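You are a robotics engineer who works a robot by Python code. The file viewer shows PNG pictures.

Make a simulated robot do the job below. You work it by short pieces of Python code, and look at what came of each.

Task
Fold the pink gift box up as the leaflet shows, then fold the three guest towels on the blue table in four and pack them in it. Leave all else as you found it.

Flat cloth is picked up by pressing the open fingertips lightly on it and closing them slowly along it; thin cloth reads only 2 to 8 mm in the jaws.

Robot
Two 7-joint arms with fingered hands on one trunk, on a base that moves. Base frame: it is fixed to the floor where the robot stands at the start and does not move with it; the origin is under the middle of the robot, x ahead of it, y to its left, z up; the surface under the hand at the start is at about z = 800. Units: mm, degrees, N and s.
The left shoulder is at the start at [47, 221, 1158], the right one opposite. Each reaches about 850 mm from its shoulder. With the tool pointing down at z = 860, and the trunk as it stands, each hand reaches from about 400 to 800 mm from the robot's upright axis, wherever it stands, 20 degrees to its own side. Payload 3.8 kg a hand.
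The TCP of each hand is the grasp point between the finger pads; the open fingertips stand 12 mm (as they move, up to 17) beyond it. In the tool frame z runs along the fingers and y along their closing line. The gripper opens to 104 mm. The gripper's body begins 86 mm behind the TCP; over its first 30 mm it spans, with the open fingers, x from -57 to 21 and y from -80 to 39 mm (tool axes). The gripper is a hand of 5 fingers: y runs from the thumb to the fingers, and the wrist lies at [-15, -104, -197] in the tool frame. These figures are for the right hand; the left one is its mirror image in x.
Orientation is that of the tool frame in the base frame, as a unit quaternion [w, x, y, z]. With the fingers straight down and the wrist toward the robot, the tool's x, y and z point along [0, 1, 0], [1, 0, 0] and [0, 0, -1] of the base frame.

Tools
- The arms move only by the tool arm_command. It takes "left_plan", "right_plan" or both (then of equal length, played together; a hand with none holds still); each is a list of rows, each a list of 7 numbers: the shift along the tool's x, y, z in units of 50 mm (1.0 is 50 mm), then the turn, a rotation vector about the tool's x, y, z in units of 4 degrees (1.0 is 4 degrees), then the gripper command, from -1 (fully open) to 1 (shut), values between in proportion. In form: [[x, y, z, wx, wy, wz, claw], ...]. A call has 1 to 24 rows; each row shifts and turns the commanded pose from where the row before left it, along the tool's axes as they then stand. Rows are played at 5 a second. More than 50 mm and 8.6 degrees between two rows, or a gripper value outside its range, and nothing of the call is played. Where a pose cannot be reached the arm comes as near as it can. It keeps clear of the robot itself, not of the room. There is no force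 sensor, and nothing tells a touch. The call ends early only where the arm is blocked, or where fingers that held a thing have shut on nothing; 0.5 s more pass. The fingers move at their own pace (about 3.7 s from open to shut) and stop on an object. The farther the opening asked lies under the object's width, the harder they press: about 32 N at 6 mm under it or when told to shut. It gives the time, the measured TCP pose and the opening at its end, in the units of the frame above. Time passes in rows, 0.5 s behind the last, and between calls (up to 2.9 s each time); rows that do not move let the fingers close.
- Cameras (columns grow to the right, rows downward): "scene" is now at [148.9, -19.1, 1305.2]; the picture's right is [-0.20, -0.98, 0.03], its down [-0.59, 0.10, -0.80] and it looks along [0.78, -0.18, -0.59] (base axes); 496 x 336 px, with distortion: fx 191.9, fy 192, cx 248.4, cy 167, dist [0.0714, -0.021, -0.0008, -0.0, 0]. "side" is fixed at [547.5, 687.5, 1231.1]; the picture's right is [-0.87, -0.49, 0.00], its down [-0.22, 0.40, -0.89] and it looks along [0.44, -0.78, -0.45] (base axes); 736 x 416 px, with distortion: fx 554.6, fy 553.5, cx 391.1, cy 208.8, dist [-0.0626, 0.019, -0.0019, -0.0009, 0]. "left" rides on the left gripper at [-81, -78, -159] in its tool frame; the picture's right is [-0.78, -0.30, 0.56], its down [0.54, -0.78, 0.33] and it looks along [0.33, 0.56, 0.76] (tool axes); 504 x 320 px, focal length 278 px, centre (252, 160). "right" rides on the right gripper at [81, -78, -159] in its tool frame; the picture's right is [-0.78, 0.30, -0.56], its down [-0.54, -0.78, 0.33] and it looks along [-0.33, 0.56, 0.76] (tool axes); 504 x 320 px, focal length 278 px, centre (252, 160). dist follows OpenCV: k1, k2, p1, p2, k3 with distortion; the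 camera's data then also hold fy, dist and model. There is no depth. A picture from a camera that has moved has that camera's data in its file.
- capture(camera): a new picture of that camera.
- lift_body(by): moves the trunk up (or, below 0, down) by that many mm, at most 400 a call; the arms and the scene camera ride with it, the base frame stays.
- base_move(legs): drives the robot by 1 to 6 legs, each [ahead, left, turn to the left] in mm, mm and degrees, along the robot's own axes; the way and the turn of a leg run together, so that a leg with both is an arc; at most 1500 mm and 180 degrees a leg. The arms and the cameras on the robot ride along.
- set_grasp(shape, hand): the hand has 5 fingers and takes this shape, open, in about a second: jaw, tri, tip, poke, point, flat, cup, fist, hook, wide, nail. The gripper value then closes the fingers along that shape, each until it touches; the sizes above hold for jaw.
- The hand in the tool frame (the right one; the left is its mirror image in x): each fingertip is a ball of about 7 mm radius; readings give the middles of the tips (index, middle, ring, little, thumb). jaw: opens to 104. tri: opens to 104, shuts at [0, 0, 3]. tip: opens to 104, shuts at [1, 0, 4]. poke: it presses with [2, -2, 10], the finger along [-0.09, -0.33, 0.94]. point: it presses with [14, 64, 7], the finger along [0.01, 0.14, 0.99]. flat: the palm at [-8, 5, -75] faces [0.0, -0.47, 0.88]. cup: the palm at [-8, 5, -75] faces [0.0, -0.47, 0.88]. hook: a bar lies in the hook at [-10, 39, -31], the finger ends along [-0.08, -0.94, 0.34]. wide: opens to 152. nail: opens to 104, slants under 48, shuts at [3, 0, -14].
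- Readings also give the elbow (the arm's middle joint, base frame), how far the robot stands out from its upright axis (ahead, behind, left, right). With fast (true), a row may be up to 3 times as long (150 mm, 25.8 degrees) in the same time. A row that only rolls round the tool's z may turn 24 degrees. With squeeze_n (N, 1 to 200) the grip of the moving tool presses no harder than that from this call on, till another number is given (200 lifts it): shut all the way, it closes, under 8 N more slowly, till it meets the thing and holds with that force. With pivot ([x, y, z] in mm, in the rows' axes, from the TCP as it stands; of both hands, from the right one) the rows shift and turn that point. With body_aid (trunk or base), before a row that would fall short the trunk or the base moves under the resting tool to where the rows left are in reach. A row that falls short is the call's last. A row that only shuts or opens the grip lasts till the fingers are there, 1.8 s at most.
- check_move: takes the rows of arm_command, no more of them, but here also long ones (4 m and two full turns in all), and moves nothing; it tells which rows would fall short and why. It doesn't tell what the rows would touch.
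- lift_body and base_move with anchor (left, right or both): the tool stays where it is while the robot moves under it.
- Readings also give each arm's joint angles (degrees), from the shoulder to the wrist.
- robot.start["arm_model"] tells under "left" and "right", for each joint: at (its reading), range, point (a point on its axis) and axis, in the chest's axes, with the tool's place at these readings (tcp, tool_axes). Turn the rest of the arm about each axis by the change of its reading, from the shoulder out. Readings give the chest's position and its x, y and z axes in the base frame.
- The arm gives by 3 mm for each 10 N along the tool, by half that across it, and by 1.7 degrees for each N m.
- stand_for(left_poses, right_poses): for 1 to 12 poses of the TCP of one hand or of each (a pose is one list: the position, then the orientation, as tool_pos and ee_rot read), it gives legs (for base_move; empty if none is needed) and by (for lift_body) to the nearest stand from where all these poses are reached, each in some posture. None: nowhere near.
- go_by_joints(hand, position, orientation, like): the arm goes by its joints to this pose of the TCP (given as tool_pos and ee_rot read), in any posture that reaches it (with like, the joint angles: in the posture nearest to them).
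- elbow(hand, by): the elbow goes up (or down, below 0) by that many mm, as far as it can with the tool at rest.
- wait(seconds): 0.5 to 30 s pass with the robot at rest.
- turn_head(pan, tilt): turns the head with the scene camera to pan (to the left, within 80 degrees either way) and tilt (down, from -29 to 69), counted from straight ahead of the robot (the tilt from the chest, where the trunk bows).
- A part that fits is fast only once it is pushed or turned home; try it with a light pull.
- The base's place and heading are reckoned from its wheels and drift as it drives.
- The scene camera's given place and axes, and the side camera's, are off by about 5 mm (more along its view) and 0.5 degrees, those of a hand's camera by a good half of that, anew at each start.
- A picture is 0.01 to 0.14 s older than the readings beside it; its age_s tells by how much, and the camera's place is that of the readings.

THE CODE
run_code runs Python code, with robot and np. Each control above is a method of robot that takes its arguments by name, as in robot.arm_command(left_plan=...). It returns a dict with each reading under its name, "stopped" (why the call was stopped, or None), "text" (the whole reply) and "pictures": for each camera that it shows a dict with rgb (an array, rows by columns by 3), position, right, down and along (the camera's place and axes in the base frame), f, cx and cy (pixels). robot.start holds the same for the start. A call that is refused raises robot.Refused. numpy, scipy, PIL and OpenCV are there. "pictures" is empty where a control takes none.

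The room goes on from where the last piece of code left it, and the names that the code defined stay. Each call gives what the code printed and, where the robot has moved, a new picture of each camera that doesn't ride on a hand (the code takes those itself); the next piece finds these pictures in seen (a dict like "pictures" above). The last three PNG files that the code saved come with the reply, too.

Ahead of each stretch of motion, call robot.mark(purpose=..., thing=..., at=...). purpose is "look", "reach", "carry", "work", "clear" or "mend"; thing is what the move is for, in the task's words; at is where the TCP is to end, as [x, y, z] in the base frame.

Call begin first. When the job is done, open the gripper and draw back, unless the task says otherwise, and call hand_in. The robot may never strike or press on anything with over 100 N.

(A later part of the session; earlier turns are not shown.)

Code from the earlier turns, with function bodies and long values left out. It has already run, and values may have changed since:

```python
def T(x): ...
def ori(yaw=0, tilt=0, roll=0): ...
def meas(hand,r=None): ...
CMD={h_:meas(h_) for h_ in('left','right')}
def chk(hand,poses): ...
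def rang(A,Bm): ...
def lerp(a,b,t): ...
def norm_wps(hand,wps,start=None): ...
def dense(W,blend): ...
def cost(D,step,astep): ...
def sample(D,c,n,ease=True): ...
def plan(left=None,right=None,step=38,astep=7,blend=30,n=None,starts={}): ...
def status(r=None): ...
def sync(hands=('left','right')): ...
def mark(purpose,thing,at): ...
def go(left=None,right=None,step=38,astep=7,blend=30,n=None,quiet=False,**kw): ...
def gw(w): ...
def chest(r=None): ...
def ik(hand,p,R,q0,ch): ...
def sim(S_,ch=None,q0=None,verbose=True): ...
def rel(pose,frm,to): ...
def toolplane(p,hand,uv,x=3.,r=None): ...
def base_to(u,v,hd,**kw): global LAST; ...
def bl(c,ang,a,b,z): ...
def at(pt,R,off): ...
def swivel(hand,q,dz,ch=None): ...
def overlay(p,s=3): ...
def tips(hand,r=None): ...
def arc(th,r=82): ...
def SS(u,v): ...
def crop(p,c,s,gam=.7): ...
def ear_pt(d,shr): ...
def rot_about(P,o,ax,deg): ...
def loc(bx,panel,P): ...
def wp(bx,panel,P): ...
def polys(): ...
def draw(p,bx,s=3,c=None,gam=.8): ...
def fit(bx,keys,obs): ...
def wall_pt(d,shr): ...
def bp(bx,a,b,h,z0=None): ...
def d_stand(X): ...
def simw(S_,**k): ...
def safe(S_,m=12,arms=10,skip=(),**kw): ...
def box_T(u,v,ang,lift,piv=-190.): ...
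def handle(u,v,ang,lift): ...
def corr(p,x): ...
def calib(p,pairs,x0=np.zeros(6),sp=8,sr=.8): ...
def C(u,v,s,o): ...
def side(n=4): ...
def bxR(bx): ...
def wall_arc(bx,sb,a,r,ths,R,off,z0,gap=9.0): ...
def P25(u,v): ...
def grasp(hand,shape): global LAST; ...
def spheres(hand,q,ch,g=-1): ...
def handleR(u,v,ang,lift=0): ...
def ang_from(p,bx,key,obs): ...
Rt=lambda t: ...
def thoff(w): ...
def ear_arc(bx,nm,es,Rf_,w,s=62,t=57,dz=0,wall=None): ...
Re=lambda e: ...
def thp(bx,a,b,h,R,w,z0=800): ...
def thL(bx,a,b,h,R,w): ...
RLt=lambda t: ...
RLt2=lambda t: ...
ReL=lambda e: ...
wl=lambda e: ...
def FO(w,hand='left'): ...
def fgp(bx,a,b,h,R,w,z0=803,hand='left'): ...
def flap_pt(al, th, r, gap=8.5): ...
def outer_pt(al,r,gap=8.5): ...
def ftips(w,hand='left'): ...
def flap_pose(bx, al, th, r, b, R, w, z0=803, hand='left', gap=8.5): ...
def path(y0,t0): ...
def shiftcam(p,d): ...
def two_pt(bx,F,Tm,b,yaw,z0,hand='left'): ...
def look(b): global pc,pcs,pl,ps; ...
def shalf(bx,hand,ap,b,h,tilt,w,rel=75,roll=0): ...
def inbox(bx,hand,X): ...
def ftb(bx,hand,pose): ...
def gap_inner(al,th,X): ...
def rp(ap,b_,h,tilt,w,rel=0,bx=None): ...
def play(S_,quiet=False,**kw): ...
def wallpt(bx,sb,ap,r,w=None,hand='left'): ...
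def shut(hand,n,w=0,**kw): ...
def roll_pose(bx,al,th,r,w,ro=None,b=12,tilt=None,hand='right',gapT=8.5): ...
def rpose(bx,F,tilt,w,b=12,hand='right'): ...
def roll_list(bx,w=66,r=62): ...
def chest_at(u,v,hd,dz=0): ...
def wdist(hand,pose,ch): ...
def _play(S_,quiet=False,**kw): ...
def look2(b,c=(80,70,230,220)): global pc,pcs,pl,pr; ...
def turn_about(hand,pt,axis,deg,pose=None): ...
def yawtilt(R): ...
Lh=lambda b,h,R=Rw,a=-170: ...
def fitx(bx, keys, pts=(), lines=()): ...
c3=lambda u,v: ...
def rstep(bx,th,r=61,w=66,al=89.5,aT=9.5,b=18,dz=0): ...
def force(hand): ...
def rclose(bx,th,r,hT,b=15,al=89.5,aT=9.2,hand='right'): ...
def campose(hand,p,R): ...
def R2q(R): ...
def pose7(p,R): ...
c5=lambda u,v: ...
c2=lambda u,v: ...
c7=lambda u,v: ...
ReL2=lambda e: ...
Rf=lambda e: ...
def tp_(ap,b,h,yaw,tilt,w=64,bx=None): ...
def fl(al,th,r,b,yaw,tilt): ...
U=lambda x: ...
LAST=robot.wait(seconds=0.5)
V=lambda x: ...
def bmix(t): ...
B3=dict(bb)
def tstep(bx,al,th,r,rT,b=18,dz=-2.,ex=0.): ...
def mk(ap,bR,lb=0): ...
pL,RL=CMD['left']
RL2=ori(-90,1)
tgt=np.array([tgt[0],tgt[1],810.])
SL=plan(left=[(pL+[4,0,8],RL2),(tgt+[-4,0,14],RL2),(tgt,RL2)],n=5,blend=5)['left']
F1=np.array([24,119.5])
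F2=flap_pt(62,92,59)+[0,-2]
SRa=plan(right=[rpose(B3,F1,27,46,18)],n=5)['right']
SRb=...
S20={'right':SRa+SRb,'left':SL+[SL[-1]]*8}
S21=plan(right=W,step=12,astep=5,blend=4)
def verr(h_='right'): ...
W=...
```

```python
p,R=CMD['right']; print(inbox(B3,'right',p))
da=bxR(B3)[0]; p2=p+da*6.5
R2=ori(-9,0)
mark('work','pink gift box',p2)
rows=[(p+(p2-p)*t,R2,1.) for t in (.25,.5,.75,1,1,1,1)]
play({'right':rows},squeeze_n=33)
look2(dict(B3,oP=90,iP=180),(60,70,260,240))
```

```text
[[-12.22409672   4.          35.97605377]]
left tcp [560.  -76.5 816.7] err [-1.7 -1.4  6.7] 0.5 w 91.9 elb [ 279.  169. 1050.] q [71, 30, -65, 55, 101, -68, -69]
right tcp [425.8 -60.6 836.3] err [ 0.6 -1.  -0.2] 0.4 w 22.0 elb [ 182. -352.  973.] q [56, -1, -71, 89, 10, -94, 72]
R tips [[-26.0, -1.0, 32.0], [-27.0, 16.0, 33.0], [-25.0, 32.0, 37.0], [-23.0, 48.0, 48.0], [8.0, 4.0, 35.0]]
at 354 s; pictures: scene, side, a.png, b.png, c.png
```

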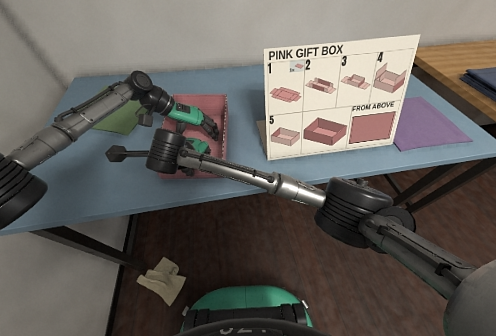

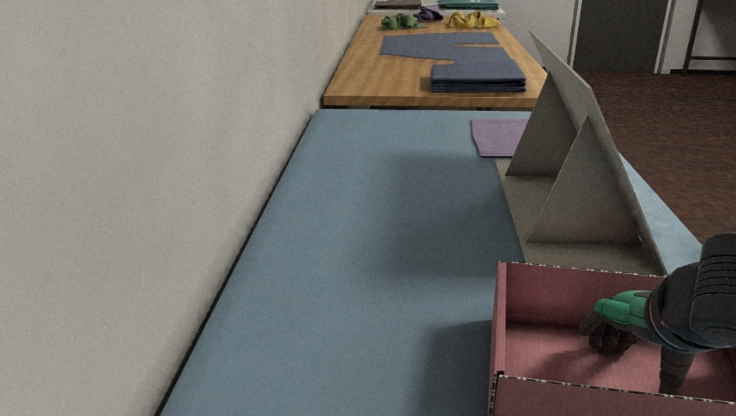

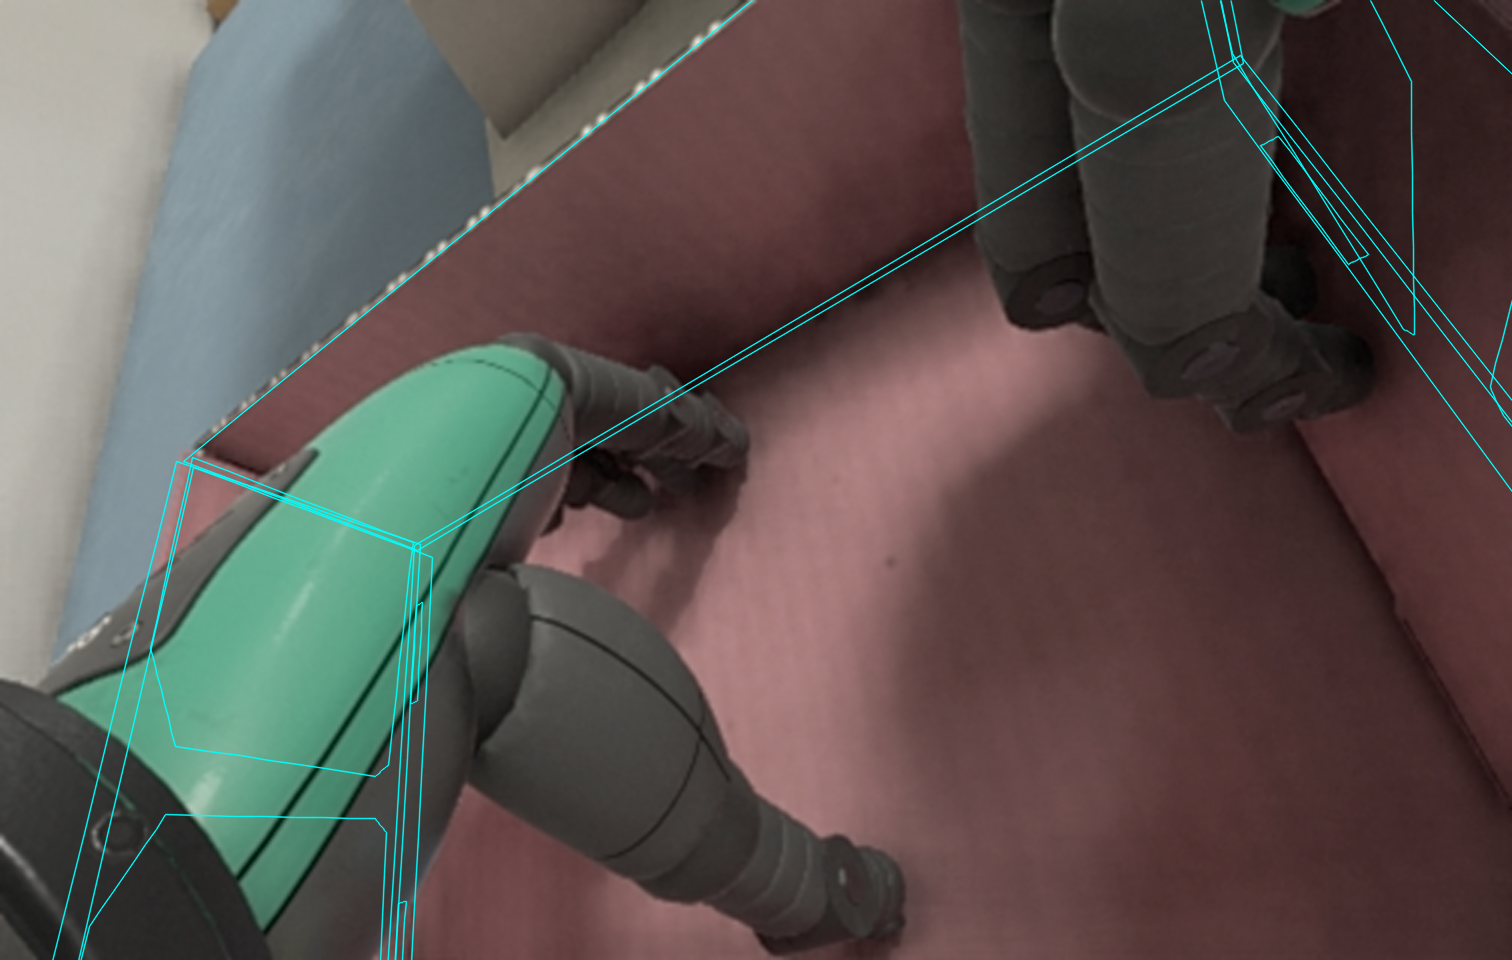

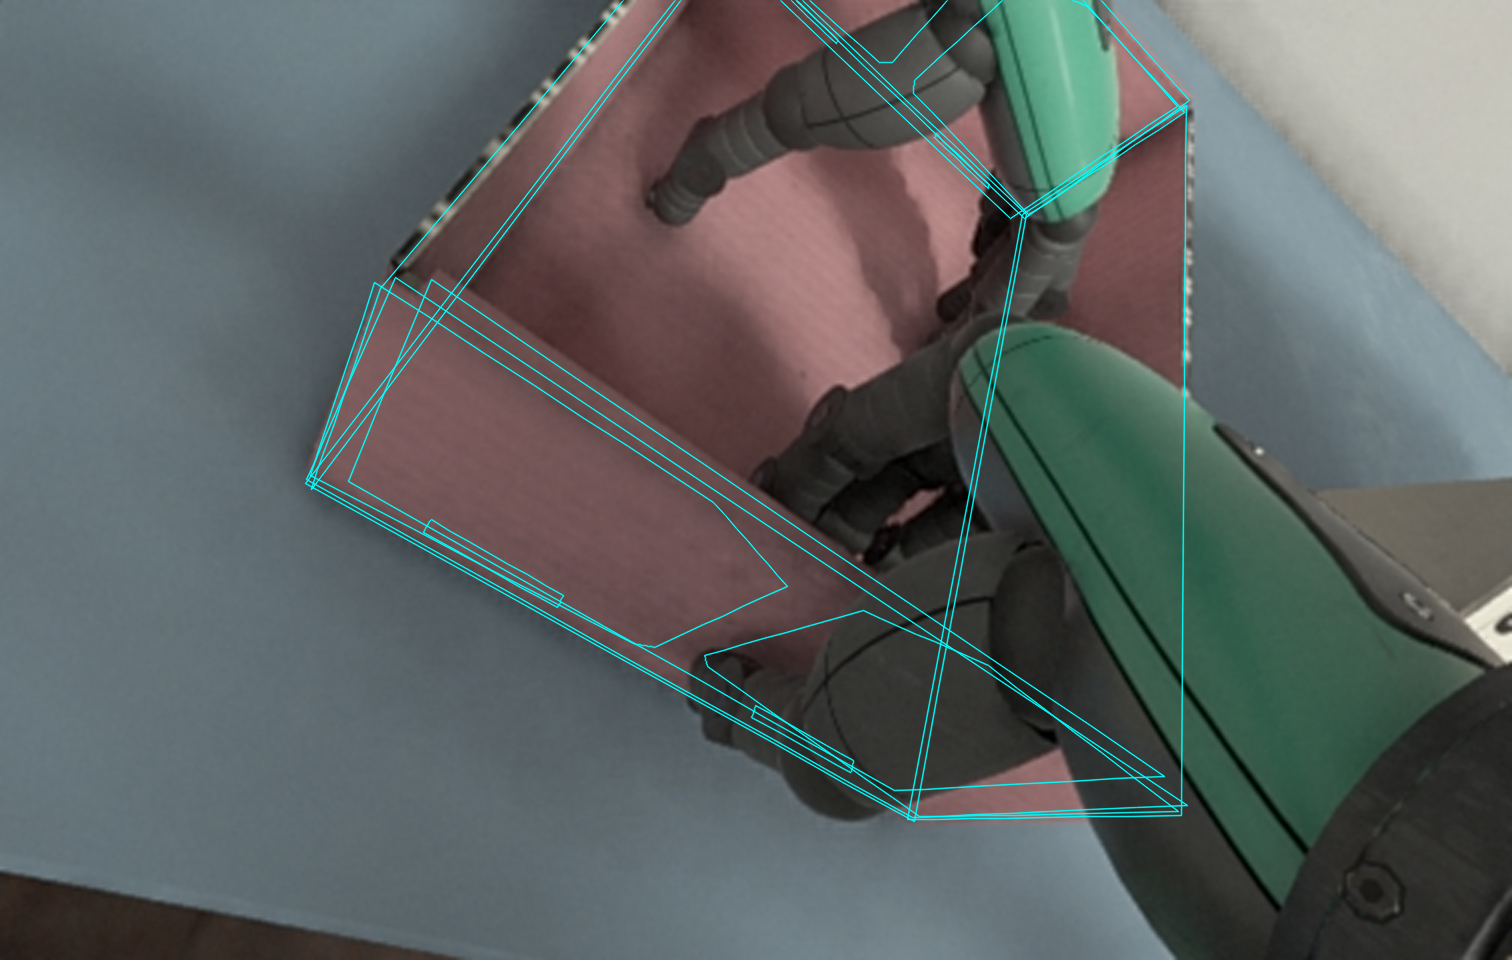

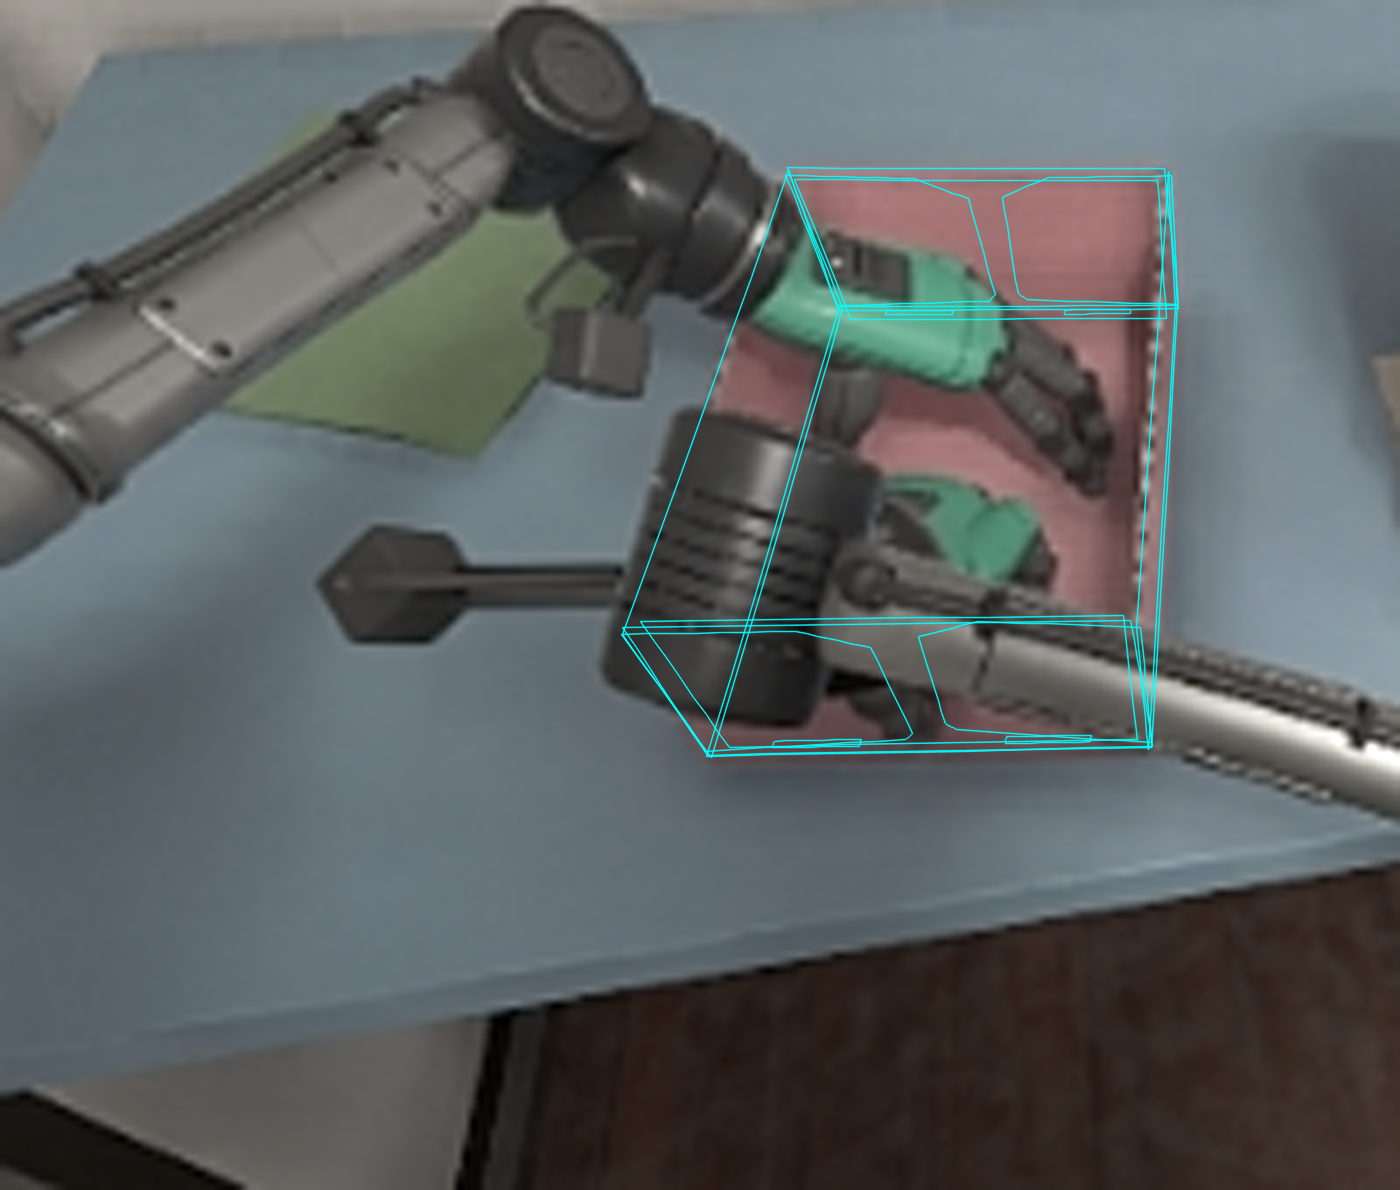

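```python
shut('right',34)
print(LAST['right_fingertips'])
look2(dict(B3,oP=90,iP=180),(60,70,260,240))
```

```text
left tcp [562.4 -77.1 816.9] err [ 0.6 -1.9  6.9] 0.7 w 93.0 elb [ 279.  169. 1050.] q [71, 30, -65, 54, 101, -68, -69]
right tcp [424.3 -59.1 834.7] err [-0.9  0.5 -1.8] 0.2 w 11.8 elb [ 181. -351.  973.] q [56, -1, -71, 89, 11, -94, 72]
[[1.6, 10.6, 1.8], [-11.4, 10.7, 1.5], [-26.9, 11.9, -0.9], [-42.6, 12.0, -11.0], [-1.0, -7.0, 1.3]]
R tips [[-15.0, 2.0, 32.0], [-15.0, 15.0, 33.0], [-17.0, 31.0, 35.0], [-17.0, 46.0, 45.0], [2.0, 5.0, 33.0]]
at 357 s; pictures: scene, side, a.png, b.png, c.png
```

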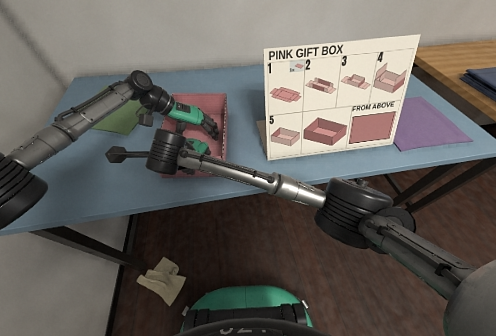

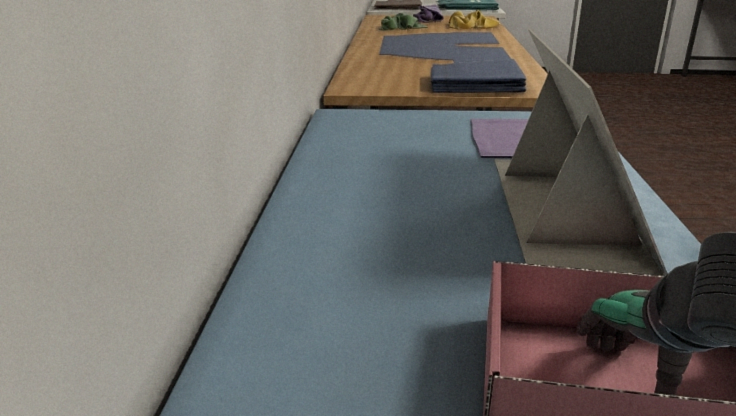

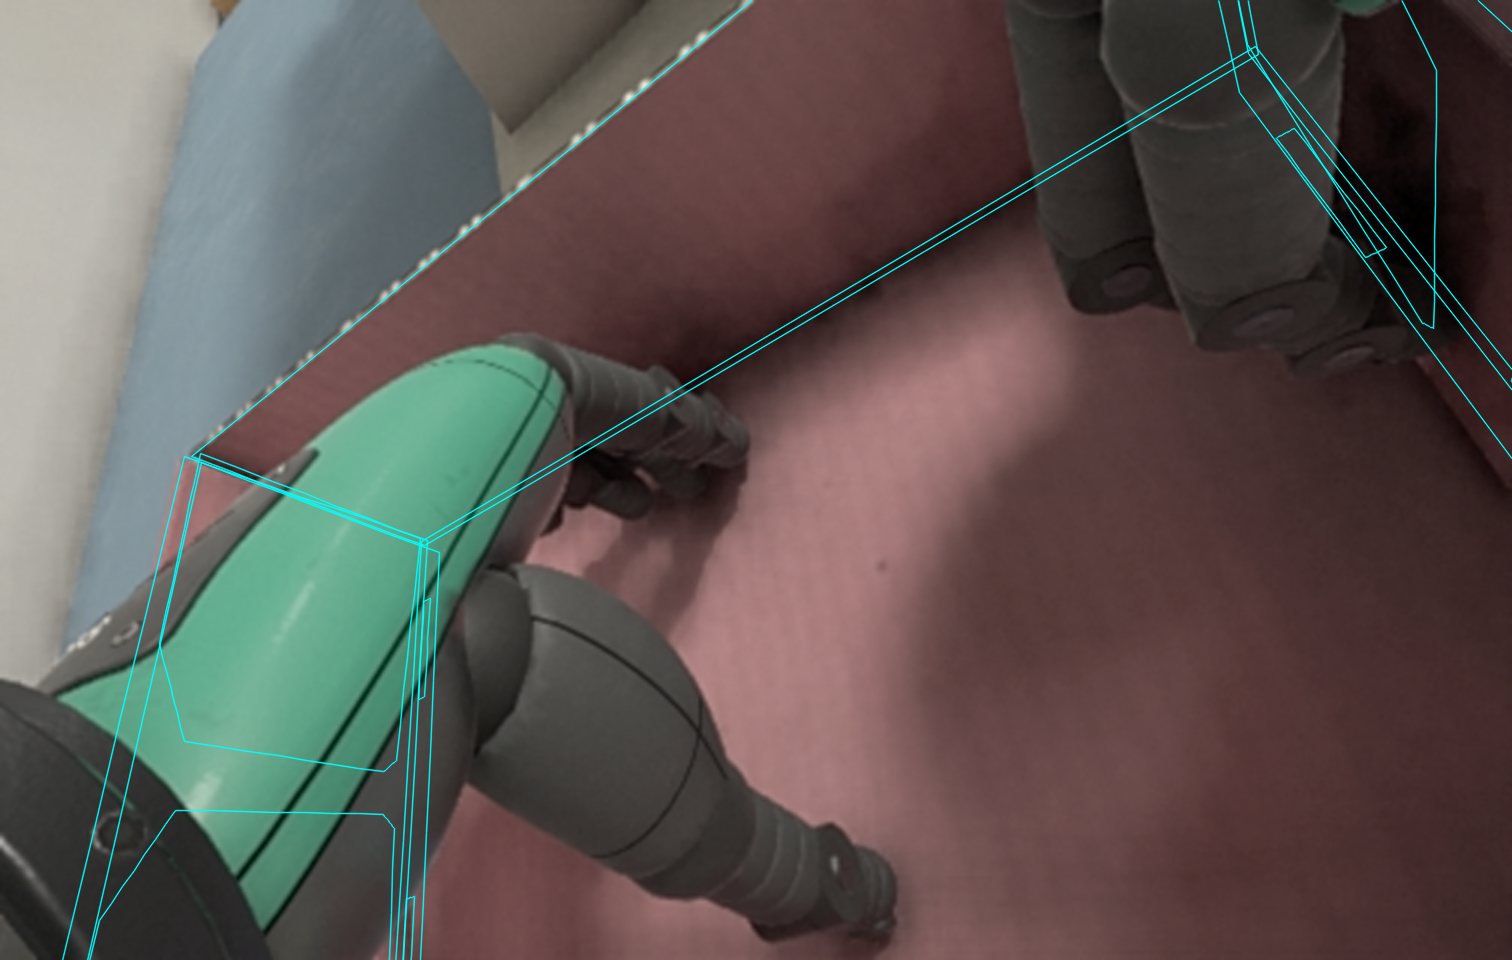

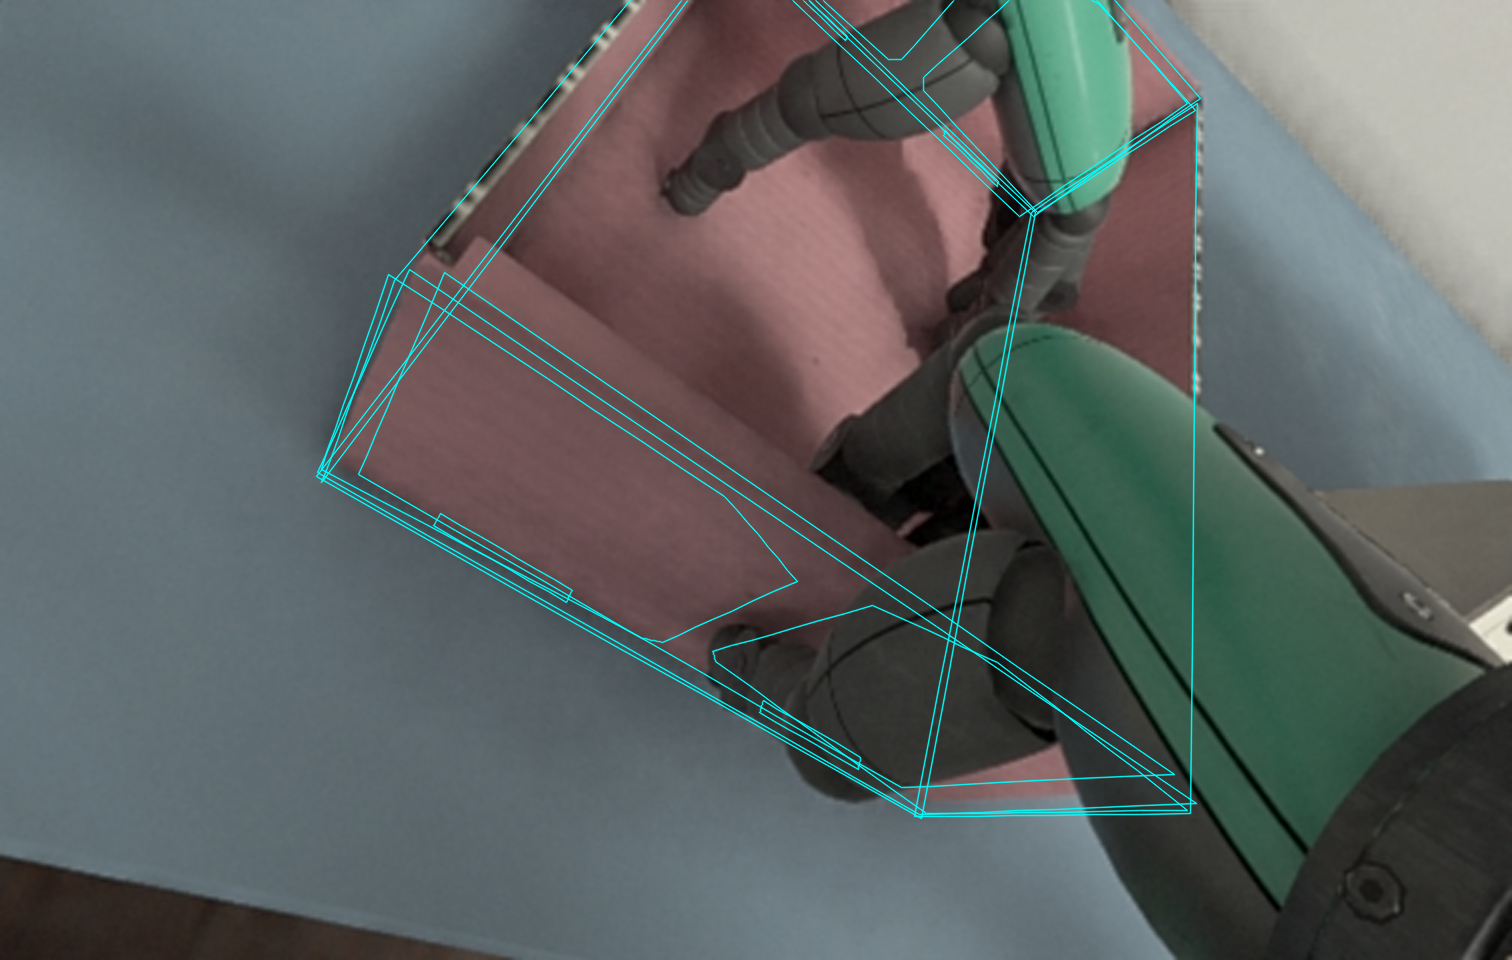

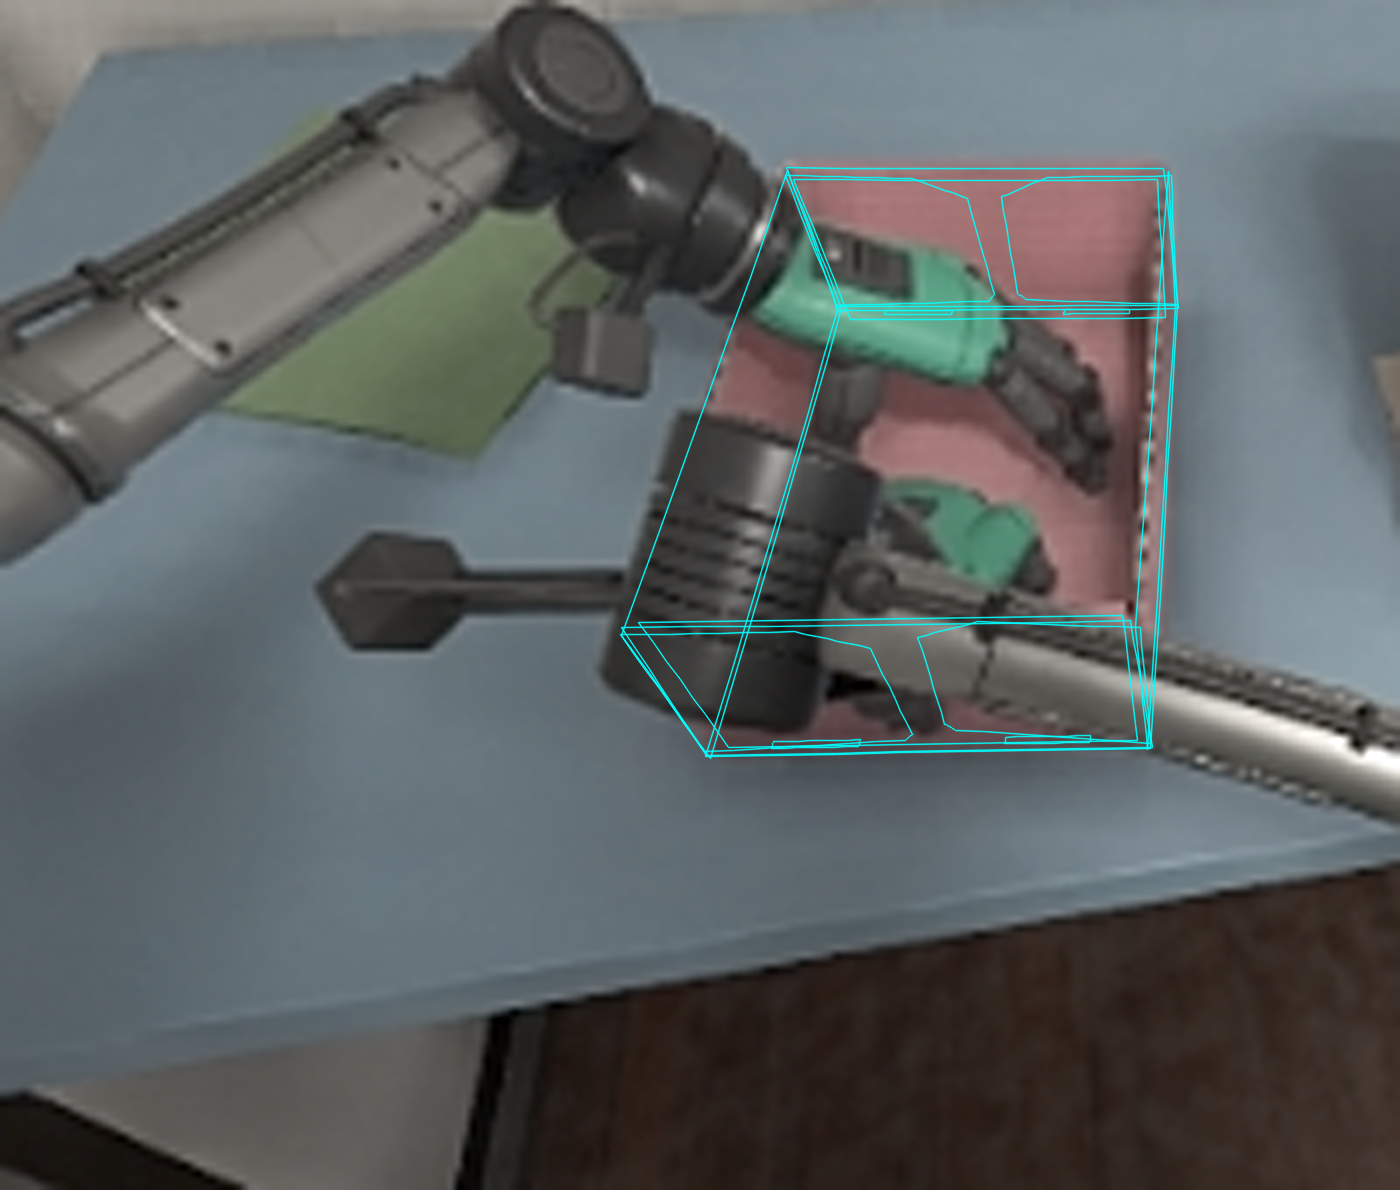

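```python
p,R=CMD['right']
mark('work','pink gift box',p+[0,0,-13])
play({'right':[(p+[0,0,-z],R,1.) for z in (4,8,11,13,13)]},squeeze_n=34)
print(LAST['right_fingertips'])
look2(dict(B3,oP=90,iP=180),(60,70,260,240))
```

```text
left tcp [560.9 -76.9 816.9] err [-0.9 -1.7  6.9] 0.9 w 92.4 elb [ 279.  169. 1049.] q [71, 30, -65, 54, 101, -68, -69]
right tcp [424.2 -58.8 832.8] err [-1.1  0.8  9.3] 0.7 w 12.3 elb [ 180. -351.  971.] q [56, -1, -71, 88, 10, -93, 72]
[[1.6, 10.6, 1.8], [-11.0, 11.5, 2.9], [-26.6, 11.8, -0.3], [-42.6, 12.0, -11.0], [-1.4, -7.0, -0.2]]
R tips [[-15.0, 2.0, 31.0], [-16.0, 14.0, 30.0], [-16.0, 30.0, 33.0], [-17.0, 46.0, 43.0], [3.0, 5.0, 32.0]]
at 359 s; pictures: scene, side, a.png, b.png, c.png
```

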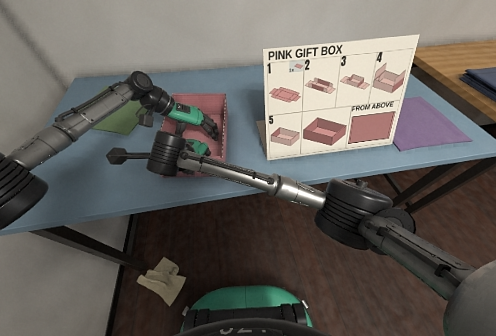

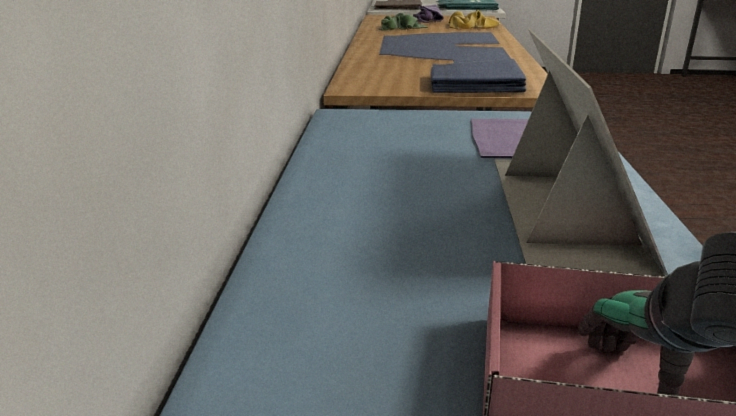

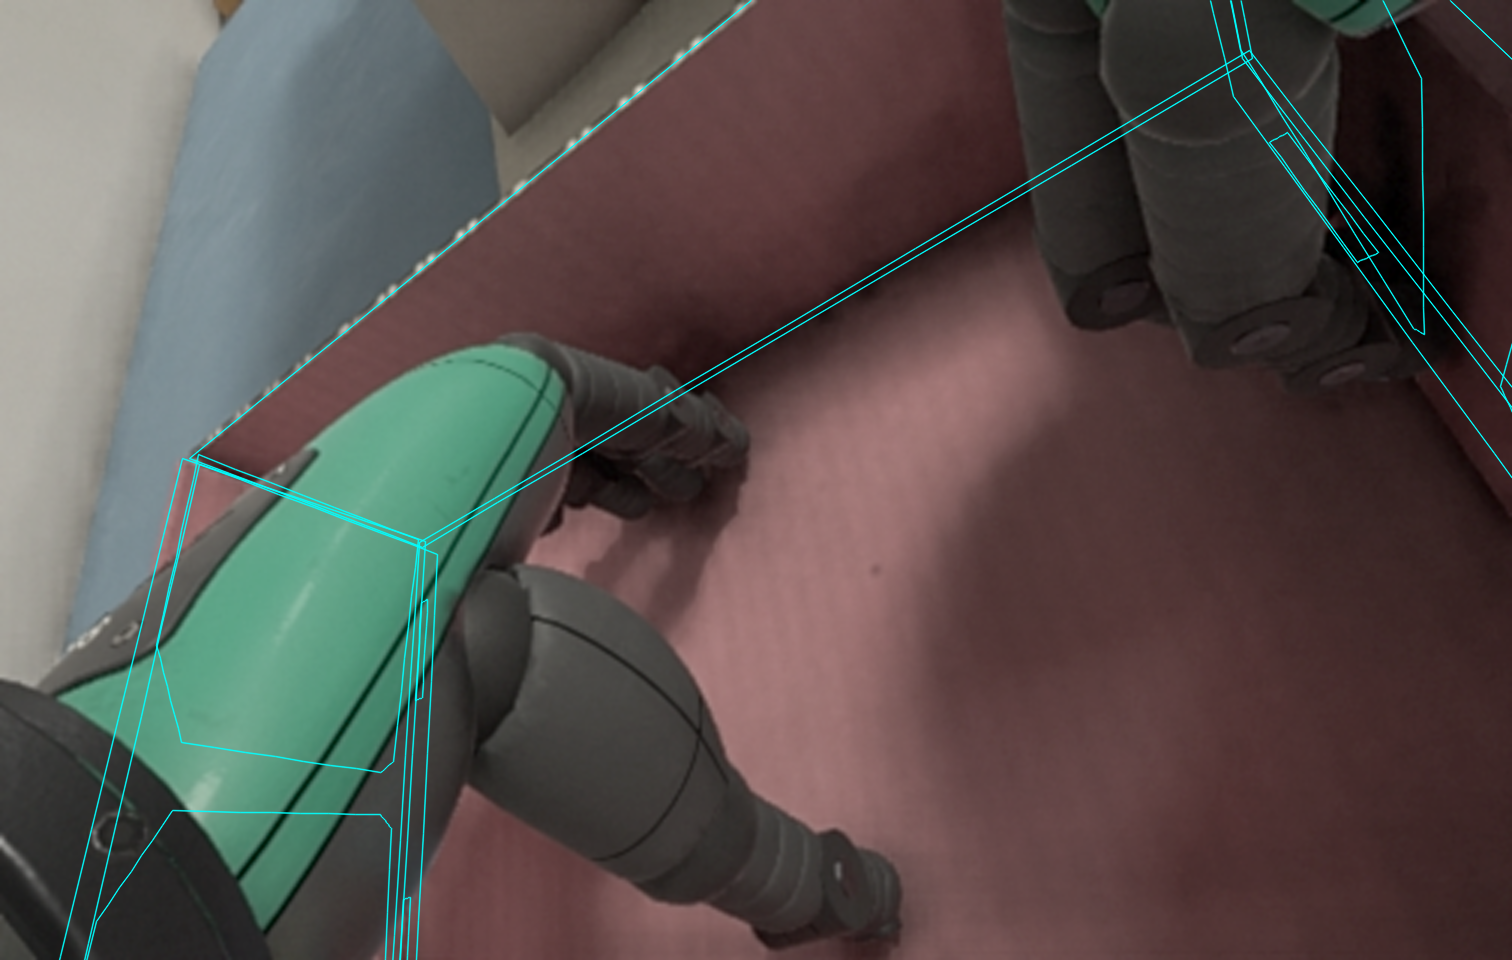

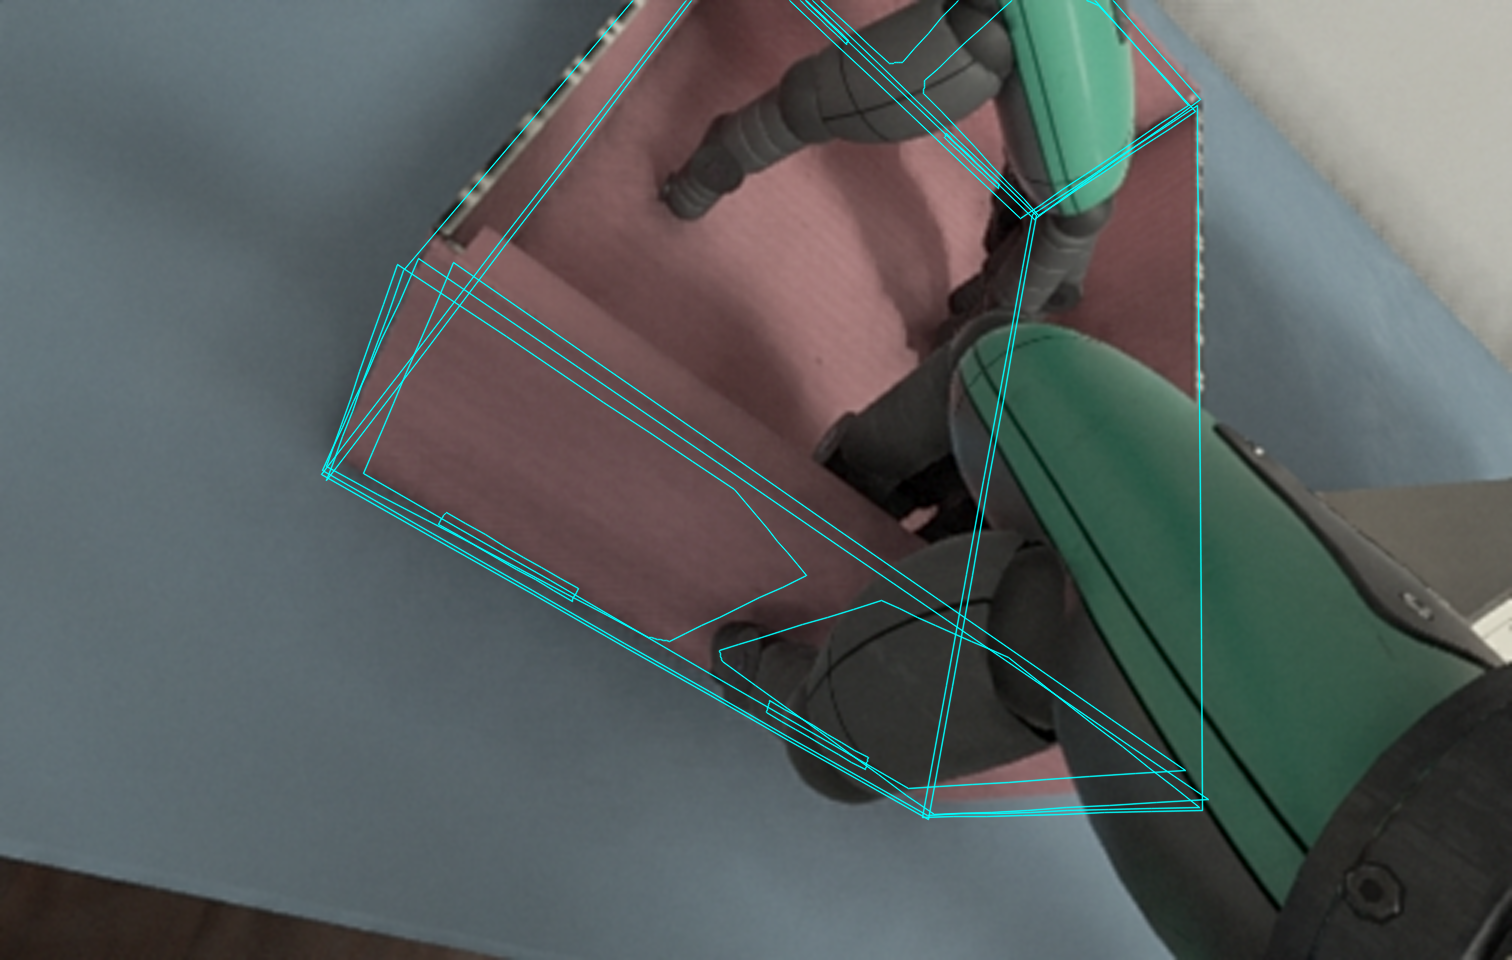

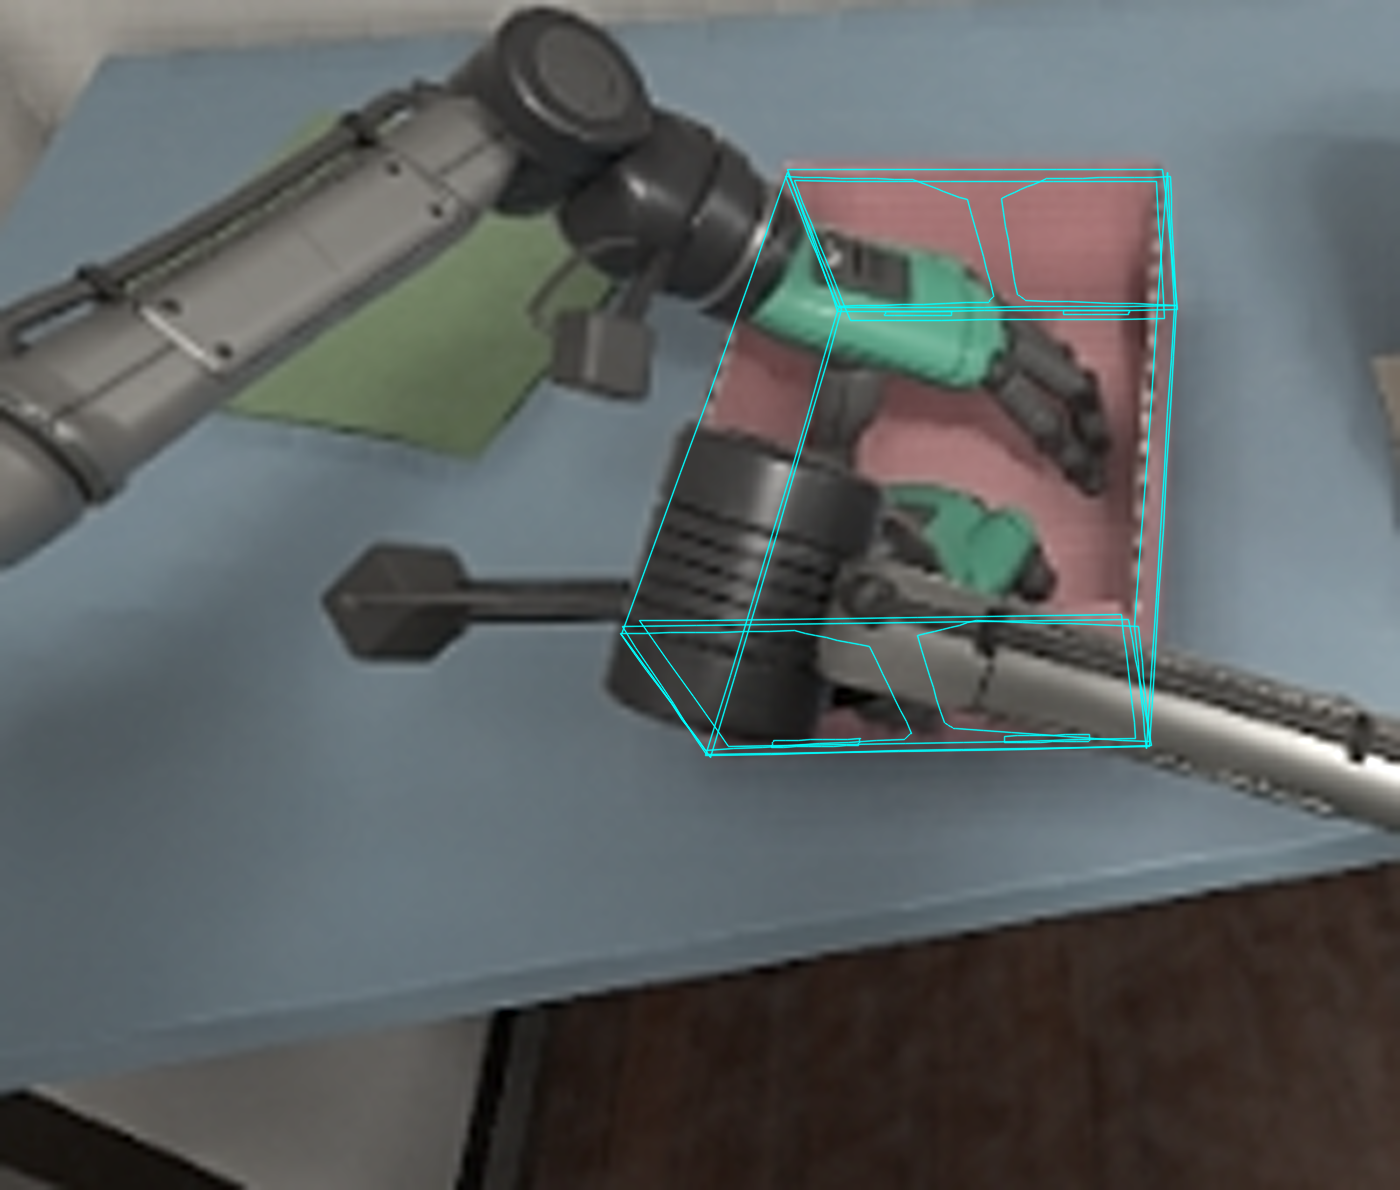

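```python
p,R=CMD['right']
mark('clear','pink gift box',p+[0,0,14])
play({'right':[(p+[0,0,z],R,g) for z,g in ((6,1.),(11,gw(20)),(12,gw(30)),(14,gw(36)),(14,gw(36)),(14,gw(36)))]},squeeze_n=34)
print(LAST['right_fingertips'])
look2(dict(B3,oP=90,iP=180),(60,70,260,240))
```

```text
left tcp [560.4 -75.8 816.8] err [-1.4 -0.7  6.8] 0.7 w 90.6 elb [ 278.  170. 1050.] q [71, 30, -65, 55, 101, -68, -69]
right tcp [425.1 -60.2 836.8] err [-0.1 -0.6 -0.7] 0.3 w 35.0 elb [ 181. -351.  972.] q [56, -1, -71, 89, 10, -94, 72]
[[6.2, 24.5, 3.7], [-12.1, 24.5, 3.1], [-27.5, 26.0, -1.1], [-41.9, 27.4, -12.4], [0.2, -25.9, 3.2]]
R tips [[-30.0, -1.0, 33.0], [-30.0, 17.0, 33.0], [-32.0, 32.0, 38.0], [-33.0, 47.0, 49.0], [20.0, 4.0, 33.0]]
at 361 s; pictures: scene, side, a.png, b.png, c.png
```

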